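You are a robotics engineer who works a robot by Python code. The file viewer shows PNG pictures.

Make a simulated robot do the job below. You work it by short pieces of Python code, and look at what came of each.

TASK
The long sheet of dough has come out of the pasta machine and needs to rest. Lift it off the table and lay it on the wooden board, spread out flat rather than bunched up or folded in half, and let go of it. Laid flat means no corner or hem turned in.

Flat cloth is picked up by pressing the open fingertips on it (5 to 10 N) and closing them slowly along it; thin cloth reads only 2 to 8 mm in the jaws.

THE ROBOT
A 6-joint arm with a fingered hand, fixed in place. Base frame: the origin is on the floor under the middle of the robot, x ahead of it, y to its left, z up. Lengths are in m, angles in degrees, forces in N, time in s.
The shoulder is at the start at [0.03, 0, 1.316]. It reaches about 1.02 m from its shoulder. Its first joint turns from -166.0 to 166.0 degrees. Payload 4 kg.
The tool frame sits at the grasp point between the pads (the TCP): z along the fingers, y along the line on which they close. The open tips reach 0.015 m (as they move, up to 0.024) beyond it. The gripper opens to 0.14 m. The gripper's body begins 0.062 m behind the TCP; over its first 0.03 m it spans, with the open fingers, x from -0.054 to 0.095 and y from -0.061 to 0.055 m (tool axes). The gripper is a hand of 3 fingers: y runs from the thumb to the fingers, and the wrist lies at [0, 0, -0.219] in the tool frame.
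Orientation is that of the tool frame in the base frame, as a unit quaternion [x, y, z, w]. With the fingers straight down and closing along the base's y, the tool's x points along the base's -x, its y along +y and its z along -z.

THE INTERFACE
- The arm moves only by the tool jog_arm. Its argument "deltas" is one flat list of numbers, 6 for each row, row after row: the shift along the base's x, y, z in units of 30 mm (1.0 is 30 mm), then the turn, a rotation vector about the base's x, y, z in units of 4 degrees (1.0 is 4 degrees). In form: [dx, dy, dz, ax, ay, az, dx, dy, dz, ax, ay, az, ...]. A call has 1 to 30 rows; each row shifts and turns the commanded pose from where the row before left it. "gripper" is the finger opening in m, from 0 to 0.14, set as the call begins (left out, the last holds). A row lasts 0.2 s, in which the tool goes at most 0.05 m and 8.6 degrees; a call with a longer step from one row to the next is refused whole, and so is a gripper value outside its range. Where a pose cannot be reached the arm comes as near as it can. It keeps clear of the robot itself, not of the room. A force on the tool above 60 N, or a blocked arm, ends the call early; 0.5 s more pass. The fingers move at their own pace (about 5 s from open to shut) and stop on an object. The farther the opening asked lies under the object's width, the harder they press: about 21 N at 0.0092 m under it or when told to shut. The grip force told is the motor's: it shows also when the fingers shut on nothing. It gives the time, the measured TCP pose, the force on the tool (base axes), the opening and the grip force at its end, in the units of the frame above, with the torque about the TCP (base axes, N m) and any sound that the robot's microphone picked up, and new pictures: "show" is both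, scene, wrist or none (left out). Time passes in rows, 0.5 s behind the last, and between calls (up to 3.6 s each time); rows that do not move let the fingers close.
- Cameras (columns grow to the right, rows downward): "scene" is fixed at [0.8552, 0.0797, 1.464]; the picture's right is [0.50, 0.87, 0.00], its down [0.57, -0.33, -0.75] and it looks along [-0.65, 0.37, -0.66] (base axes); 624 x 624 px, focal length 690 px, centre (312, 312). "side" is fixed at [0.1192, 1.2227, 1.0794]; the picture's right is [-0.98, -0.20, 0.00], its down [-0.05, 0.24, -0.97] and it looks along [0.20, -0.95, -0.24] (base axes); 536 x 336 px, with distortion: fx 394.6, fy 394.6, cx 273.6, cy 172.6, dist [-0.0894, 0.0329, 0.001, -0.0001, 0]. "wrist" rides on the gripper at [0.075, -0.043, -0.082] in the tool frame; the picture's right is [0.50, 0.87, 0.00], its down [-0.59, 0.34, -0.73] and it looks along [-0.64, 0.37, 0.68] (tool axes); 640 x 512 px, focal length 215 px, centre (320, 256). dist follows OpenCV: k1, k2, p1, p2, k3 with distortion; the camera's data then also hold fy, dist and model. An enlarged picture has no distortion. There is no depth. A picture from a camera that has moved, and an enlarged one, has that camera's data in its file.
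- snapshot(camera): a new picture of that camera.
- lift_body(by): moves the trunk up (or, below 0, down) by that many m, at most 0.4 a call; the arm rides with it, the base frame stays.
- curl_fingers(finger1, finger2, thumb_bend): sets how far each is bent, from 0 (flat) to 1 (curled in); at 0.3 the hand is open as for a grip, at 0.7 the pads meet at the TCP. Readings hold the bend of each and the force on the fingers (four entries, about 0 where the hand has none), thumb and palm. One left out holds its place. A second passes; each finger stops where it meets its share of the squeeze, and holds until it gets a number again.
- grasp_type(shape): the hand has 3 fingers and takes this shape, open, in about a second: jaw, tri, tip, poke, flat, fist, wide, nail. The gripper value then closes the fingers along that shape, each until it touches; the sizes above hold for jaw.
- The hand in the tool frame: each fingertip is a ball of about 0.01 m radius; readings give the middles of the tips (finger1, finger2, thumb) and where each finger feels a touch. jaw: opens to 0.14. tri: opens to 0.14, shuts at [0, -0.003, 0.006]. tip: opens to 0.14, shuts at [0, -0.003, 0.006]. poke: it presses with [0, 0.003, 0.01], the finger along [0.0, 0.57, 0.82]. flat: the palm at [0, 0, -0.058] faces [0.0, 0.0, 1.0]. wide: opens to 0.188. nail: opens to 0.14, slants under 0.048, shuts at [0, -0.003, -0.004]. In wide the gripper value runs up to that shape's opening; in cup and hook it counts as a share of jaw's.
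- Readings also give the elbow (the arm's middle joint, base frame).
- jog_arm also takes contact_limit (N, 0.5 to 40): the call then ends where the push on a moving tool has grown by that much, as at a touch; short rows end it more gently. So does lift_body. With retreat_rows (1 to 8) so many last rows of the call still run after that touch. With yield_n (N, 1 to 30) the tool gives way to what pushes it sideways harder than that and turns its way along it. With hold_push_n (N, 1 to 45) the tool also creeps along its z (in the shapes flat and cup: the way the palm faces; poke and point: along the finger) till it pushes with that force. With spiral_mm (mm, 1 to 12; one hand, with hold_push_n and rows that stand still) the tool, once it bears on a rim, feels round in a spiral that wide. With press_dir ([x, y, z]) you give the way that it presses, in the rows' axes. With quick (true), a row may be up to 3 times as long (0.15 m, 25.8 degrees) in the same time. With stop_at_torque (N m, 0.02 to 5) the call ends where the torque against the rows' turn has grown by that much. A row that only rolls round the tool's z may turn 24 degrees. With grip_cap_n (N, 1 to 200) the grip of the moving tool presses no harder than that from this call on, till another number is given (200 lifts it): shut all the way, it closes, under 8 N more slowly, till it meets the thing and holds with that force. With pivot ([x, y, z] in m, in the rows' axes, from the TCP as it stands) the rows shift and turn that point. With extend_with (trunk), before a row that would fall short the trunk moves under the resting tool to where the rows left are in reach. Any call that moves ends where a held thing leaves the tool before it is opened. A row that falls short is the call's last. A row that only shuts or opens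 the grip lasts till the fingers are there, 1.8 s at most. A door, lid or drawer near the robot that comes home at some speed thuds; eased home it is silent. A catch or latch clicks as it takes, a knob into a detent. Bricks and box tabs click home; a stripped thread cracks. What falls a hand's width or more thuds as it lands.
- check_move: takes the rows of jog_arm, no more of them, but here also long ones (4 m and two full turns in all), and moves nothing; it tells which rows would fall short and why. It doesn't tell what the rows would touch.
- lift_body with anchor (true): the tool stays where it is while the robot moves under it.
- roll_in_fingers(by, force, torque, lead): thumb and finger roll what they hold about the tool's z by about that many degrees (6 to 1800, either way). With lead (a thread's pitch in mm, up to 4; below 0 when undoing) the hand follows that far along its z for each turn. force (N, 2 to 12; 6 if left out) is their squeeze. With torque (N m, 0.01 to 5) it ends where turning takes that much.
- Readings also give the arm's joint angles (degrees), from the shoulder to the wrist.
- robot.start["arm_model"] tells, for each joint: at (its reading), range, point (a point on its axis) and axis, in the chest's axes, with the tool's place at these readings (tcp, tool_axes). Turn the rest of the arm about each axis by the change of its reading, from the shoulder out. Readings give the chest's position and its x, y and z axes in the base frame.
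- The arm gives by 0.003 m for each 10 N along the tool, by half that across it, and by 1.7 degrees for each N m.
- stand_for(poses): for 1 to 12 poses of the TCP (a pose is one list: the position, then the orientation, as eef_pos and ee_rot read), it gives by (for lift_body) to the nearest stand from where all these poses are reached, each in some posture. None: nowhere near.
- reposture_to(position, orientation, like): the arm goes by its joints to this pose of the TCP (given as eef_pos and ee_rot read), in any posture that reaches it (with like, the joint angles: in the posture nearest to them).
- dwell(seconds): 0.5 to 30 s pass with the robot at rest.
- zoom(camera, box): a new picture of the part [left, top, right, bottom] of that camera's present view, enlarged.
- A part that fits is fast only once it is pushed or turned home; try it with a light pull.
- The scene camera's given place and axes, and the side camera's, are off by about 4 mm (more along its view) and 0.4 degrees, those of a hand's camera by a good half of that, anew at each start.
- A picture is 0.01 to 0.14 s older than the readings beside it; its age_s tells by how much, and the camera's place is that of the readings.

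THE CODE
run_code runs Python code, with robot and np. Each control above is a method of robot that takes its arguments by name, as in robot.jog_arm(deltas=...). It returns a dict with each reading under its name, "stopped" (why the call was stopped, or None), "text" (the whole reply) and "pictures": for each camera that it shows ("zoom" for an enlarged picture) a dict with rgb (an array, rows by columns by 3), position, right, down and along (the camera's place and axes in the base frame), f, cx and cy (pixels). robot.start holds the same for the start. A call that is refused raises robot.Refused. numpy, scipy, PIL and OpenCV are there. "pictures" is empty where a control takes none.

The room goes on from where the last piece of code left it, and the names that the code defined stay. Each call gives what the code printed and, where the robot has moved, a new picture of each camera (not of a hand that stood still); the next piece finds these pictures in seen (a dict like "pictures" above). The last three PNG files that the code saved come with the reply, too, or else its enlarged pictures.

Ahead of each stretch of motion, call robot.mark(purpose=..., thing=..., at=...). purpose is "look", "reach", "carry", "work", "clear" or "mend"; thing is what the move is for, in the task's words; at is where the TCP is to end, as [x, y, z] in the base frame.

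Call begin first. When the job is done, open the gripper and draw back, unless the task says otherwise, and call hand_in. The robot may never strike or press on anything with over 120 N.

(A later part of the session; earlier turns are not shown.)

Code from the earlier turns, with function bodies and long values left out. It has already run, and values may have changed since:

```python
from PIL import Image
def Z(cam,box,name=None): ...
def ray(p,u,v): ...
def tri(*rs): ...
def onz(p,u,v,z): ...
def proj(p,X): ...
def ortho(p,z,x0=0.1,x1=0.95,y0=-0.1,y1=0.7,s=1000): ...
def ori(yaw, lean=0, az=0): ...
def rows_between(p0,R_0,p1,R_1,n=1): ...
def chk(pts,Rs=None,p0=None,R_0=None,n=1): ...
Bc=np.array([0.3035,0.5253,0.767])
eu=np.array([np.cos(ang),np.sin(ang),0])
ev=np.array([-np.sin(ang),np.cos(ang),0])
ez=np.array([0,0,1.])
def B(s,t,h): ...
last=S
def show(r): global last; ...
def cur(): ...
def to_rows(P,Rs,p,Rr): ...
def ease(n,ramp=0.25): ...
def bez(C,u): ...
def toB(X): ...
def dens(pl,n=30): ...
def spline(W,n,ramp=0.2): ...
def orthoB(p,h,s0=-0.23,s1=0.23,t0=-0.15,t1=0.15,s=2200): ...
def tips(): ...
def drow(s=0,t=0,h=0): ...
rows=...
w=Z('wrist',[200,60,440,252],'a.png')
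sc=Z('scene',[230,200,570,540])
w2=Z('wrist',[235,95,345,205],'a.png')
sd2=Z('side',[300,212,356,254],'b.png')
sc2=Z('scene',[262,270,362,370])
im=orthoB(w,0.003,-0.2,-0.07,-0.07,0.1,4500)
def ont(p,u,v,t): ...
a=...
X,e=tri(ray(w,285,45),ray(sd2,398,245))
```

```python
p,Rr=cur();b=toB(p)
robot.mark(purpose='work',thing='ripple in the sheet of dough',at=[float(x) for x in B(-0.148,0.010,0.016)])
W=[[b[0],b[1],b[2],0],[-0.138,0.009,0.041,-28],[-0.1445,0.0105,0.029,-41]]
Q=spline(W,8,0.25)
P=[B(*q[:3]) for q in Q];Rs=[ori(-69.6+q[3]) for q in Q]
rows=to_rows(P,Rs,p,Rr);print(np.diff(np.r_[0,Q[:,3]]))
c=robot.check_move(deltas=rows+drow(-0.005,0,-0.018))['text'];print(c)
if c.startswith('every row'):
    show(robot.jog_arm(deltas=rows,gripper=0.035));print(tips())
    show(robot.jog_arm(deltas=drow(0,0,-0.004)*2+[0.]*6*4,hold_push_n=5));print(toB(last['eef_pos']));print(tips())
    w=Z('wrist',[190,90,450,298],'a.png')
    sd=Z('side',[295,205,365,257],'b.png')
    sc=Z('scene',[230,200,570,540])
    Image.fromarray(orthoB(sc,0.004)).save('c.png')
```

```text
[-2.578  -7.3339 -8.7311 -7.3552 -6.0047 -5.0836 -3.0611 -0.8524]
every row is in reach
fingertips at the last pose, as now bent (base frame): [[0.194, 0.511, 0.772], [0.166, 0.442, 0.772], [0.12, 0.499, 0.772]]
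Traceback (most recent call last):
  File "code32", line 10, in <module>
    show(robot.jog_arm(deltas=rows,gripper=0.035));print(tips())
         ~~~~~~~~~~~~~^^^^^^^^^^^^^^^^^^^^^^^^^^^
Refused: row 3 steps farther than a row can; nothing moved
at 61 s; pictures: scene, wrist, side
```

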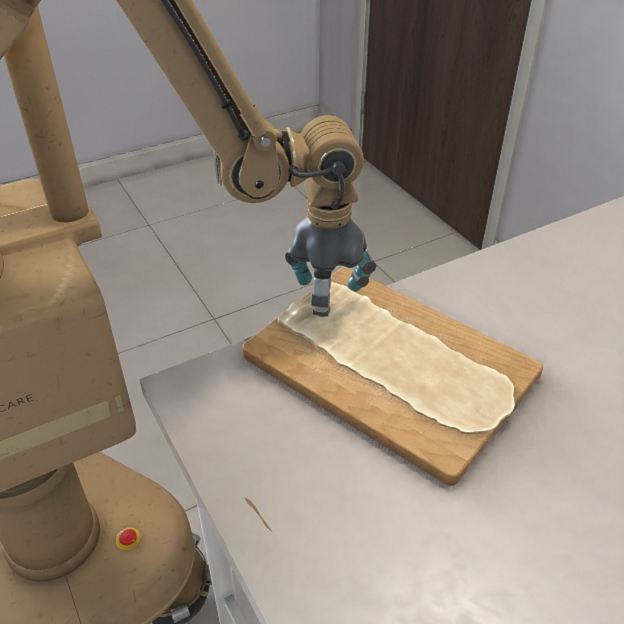

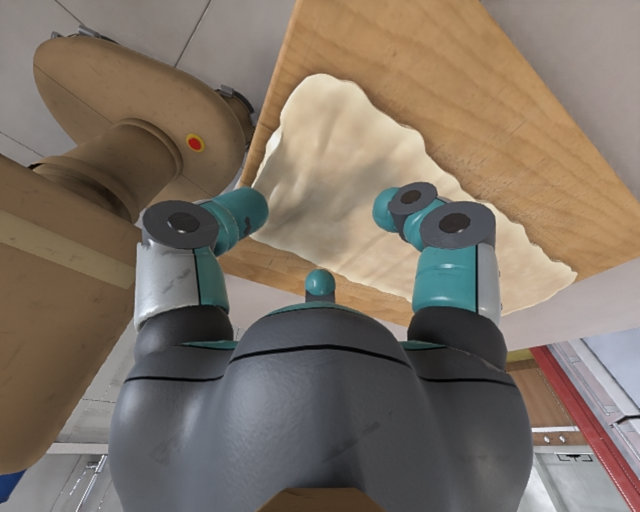

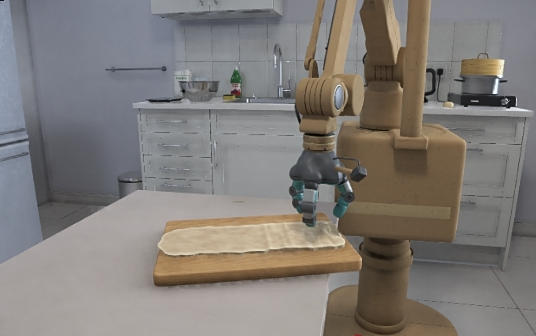

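```python
Q=spline(W,9,0.25)
P=[B(*q[:3]) for q in Q];Rs=[ori(-69.6+q[3]) for q in Q]
rows=to_rows(P,Rs,p,Rr);print(np.diff(np.r_[0,Q[:,3]]))
show(robot.jog_arm(deltas=rows,gripper=0.035));print(tips())
show(robot.jog_arm(deltas=drow(0,0,-0.003)*2+[0.]*6*4,hold_push_n=5));print(toB(last['eef_pos']));print(tips())
w=Z('wrist',[190,90,450,298],'a.png')
sd=Z('side',[295,205,365,257],'b.png')
sc=Z('scene',[230,200,570,540])
Image.fromarray(orthoB(sc,0.004)).save('c.png')
```

```text
[-2.0339 -5.858  -8.0305 -7.0024 -5.8467 -5.0087 -4.2484 -2.308  -0.6633]
{'stopped': None, 'time_s': 63.5, 'eef_pos': [0.1652, 0.4858, 0.7971], 'ee_rot': [0.823, 0.568, 0.002, 0.002], 'wrist_force': [0.2, 0.5, -0.2], 'wrist_torque': [-0.03, 0.02, -0.02], 'width': 0.0345, 'gripper_force': 0.0, 'bend': [0.6, 0.6, 0.6], 'finger forces': [0.0, 0.0, 0.0, 0.0, 0.0, 0.1], 'fingertips': [[0.024, 0.0144, 0.006], [-0.024, 0.0145, 0.0061], [-0.0004, -0.0278, 0.005]], 'joint angles': [-74.7, 50.4, 0.0, 158.5, -0.3, 90.0, 95.4]}
[[-0.1167  0.0198  0.0242]
 [-0.1483 -0.0164  0.0241]
 [-0.1646  0.0292  0.0249]]
{'stopped': None, 'time_s': 65.0, 'eef_pos': [0.165, 0.4854, 0.7841], 'ee_rot': [0.822, 0.569, 0.002, 0.002], 'wrist_force': [0.7, 1.4, 1.0], 'wrist_torque': [0.02, -0.03, -0.03], 'width': 0.0348, 'gripper_force': 0.0, 'bend': [0.6, 0.6, 0.6], 'finger forces': [0.0, 0.0, 0.1, 0.2, 0.0, 0.0], 'fingertips': [[0.024, 0.0144, 0.006], [-0.024, 0.0145, 0.0061], [-0.0004, -0.0278, 0.005]], 'joint angles': [-74.7, 52.4, 0.0, 160.1, -0.3, 90.0, 95.4]}
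[-0.1437  0.0109  0.0171]
[[-0.1171  0.0195  0.0112]
 [-0.1485 -0.0168  0.0111]
 [-0.1649  0.0288  0.0119]]
at 65 s; pictures: scene, wrist, side, a.png, b.png, c.png
```

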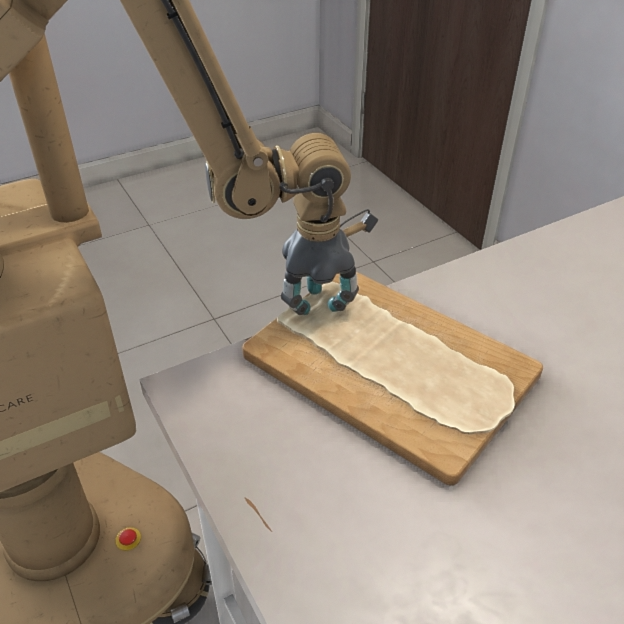

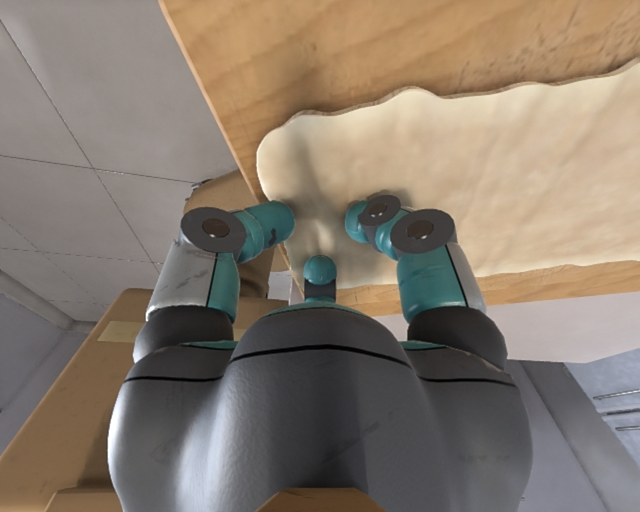

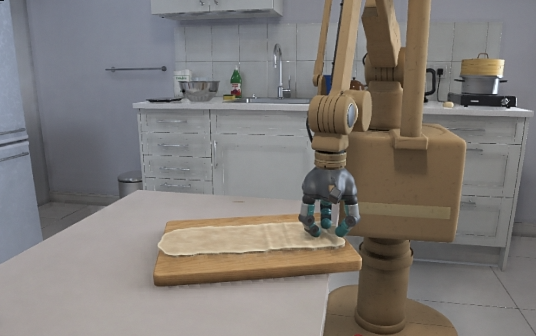

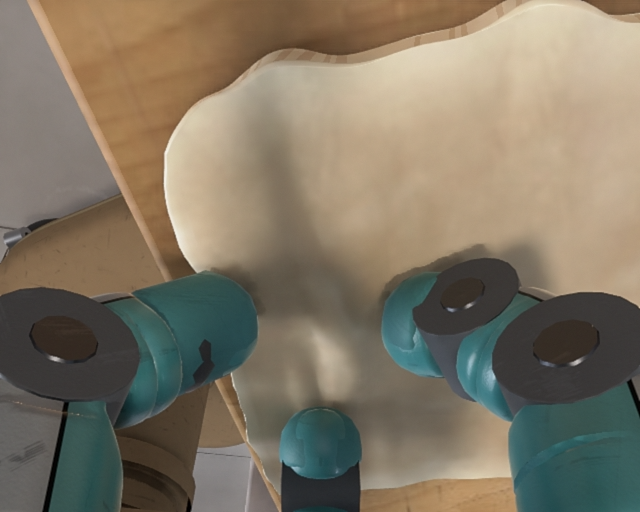

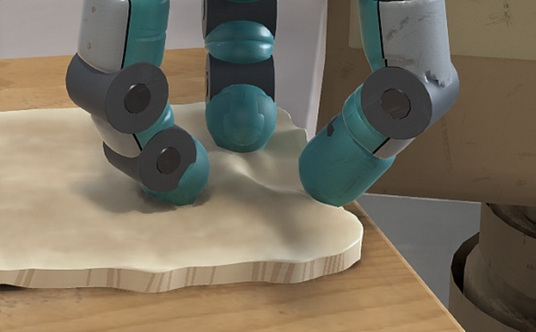

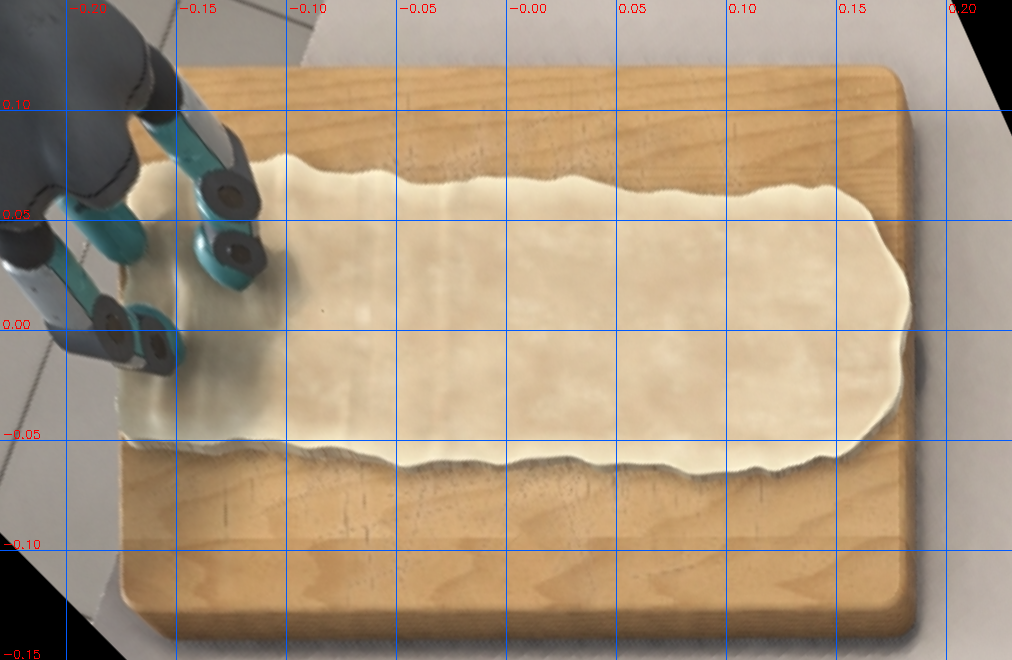

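```python
show(robot.jog_arm(deltas=[0.]*6*2+drow(-0.001)+drow(-0.001)+drow(-0.0007),hold_push_n=5));print(toB(last['eef_pos']));print(tips())
robot.mark(purpose='clear',thing='sheet of dough',at=[float(x) for x in B(-0.146,0.011,0.07)])
show(robot.jog_arm(deltas=drow(0,0,0.003)+drow(0,0,0.008)+drow(0,0,0.016)+drow(0,0,0.018)+drow(0,0,0.01)))
w=Z('wrist',[190,30,470,254],'a.png')
sd=Z('side',[295,205,365,257],'b.png')
sc=Z('scene',[230,200,570,540])
Image.fromarray(orthoB(sc,0.004)).save('c.png')
```

```text
{'stopped': None, 'time_s': 66.5, 'eef_pos': [0.1616, 0.4841, 0.7826], 'ee_rot': [0.823, 0.568, 0.002, 0.001], 'wrist_force': [2.9, 0.7, 5.5], 'wrist_torque': [0.04, -0.01, 0.01], 'width': 0.0351, 'gripper_force': 0.0, 'bend': [0.6, 0.6, 0.6], 'finger forces': [0.0, 0.0, 0.1, 0.2, 0.1, 0.1], 'fingertips': [[0.025, 0.0142, 0.0059], [-0.0238, 0.014, 0.0046], [0.0002, -0.027, 0.0062]], 'joint angles': [-74.9, 52.5, 0.0, 160.3, -0.3, 90.0, 95.7]}
[-0.1474  0.0108  0.0156]
[[-0.1202  0.0203  0.0098]
 [-0.1525 -0.0163  0.011 ]
 [-0.1675  0.0288  0.0093]]
{'stopped': None, 'time_s': 68.1, 'eef_pos': [0.1618, 0.4857, 0.8355], 'ee_rot': [0.822, 0.569, 0.002, 0.002], 'wrist_force': [-0.3, 0.4, 0.7], 'wrist_torque': [0.01, 0.02, 0.0], 'width': 0.0358, 'gripper_force': 0.0, 'bend': [0.6, 0.6, 0.6], 'finger forces': [0.0, 0.0, 0.1, 0.0, 0.1, 0.1], 'fingertips': [[0.0241, 0.0146, 0.0064], [-0.0238, 0.014, 0.0046], [0.0001, -0.0278, 0.0044]], 'joint angles': [-74.9, 44.4, 0.0, 153.9, -0.3, 90.0, 95.6]}
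at 68 s; pictures: scene, wrist, side, a.png, b.png, c.png
```

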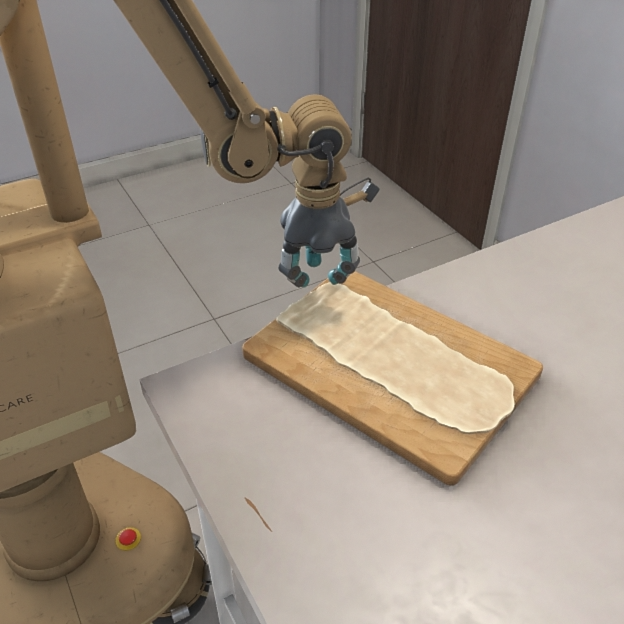

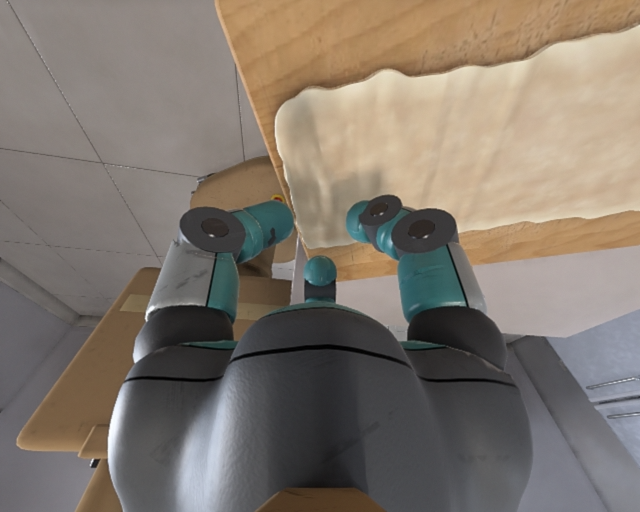

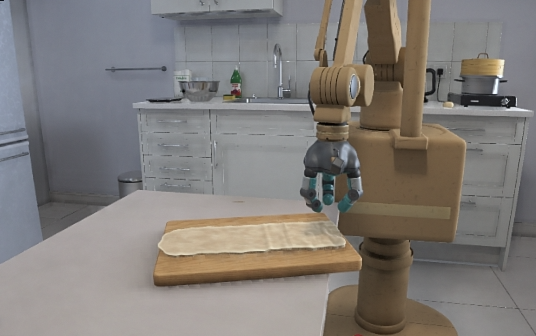

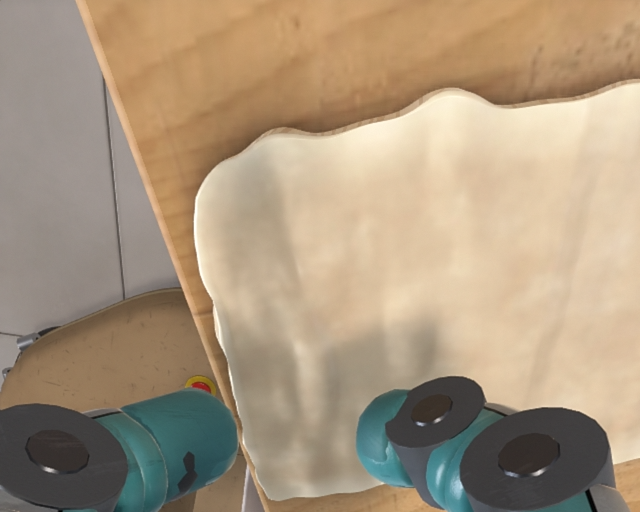

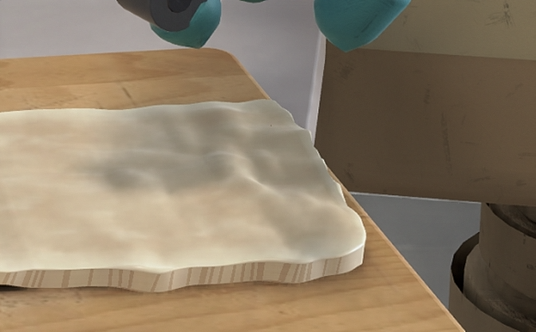

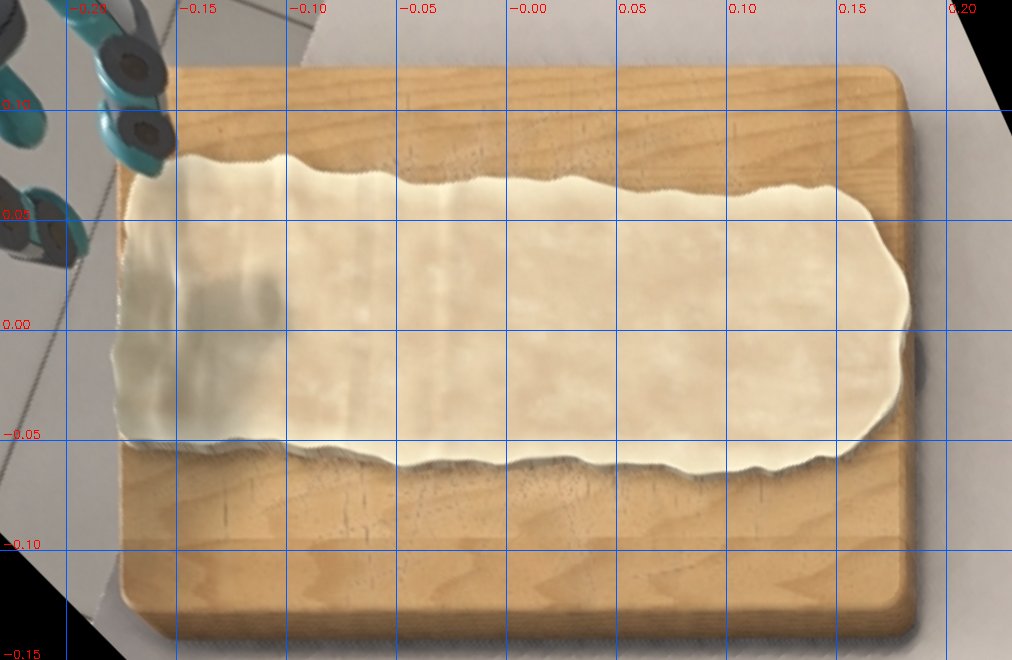

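```python
p,Rr=cur()
for goal in ([0.13,0.60,1.0],[0.16,0.62,1.0],[0.2,0.6,1.0],[0.2,0.66,1.0]):
    goal=np.array(goal);n=12;u=ease(n,0.3);P=[p+(goal-p)*k for k in u]
    rows=to_rows(P,[Rr]*n,p,Rr)
    c=robot.check_move(deltas=rows)['text'];print(goal,c)
    if c.startswith('every row'):
        robot.mark(purpose='clear',thing='sheet of dough',at=[float(x) for x in goal])
        show(robot.jog_arm(deltas=rows,gripper=0.10));break
sd=Z('side',[140,170,380,320],'a.png')
sc=Z('scene',[230,220,560,550],'b.png')
Z('side',[145,210,225,260],'c.png');
```

```text
[0.13 0.6  1.  ] every row is in reach
fingertips at the last pose, as now bent (base frame): [[0.151, 0.617, 0.994], [0.134, 0.572, 0.995], [0.104, 0.609, 0.995]]
{'stopped': None, 'time_s': 70.9, 'eef_pos': [0.128, 0.6001, 0.9999], 'ee_rot': [0.823, 0.568, 0.002, 0.003], 'wrist_force': [-0.1, 0.4, -0.5], 'wrist_torque': [0.01, 0.03, -0.04], 'width': 0.0992, 'gripper_force': 0.1, 'bend': [0.41, 0.42, 0.42], 'finger forces': [0.1, 0.1, 0.0, 0.1, 0.1, 0.1], 'fingertips': [[0.052, 0.0302, 0.0052], [-0.052, 0.0303, 0.0049], [0.0, -0.0595, 0.006]], 'joint angles': [-80.8, 36.7, 0.0, 120.3, -0.3, 90.1, 101.5]}
at 71 s; pictures: scene, wrist, side, a.png, b.png, c.png
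```

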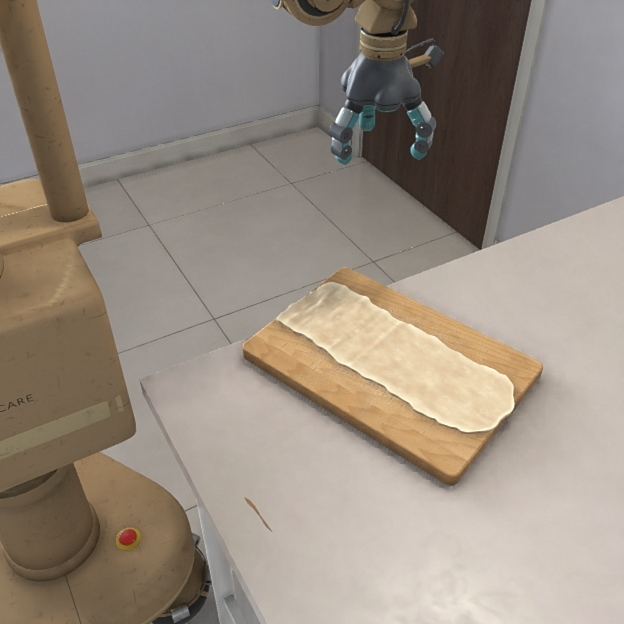

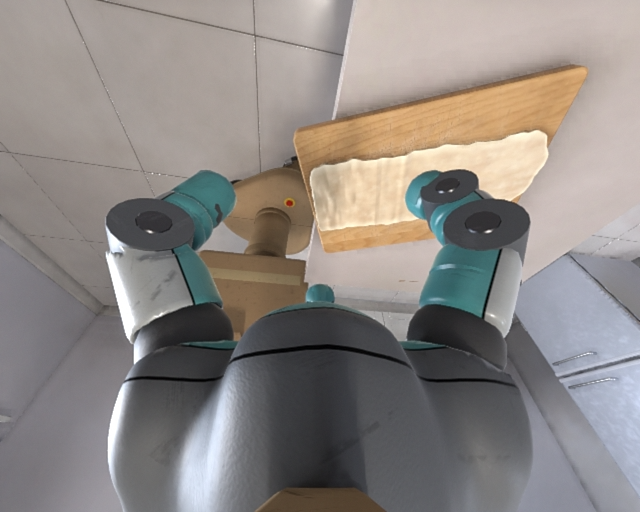

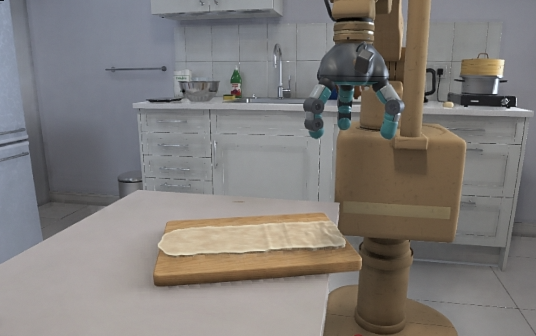

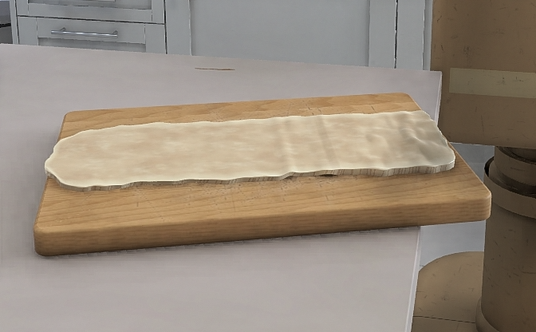

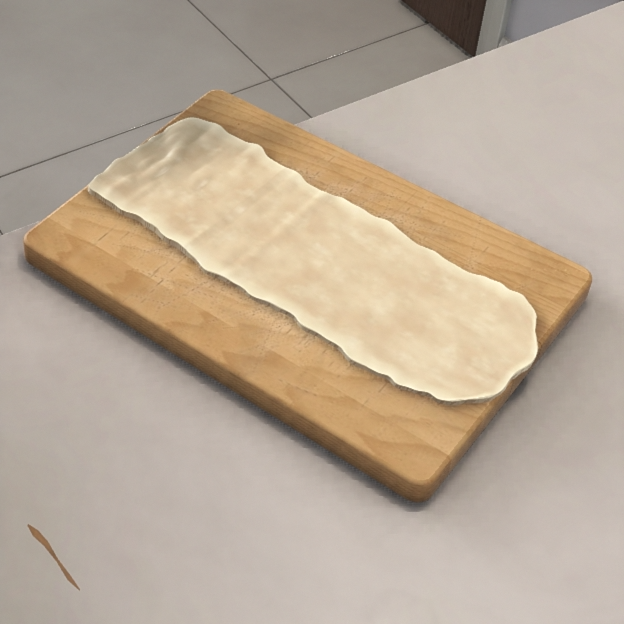

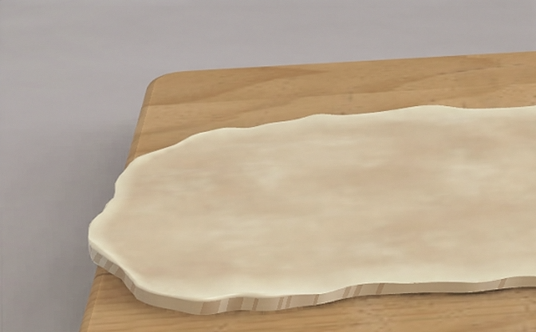

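Request:
hand_in()

```text
Handed in.
```

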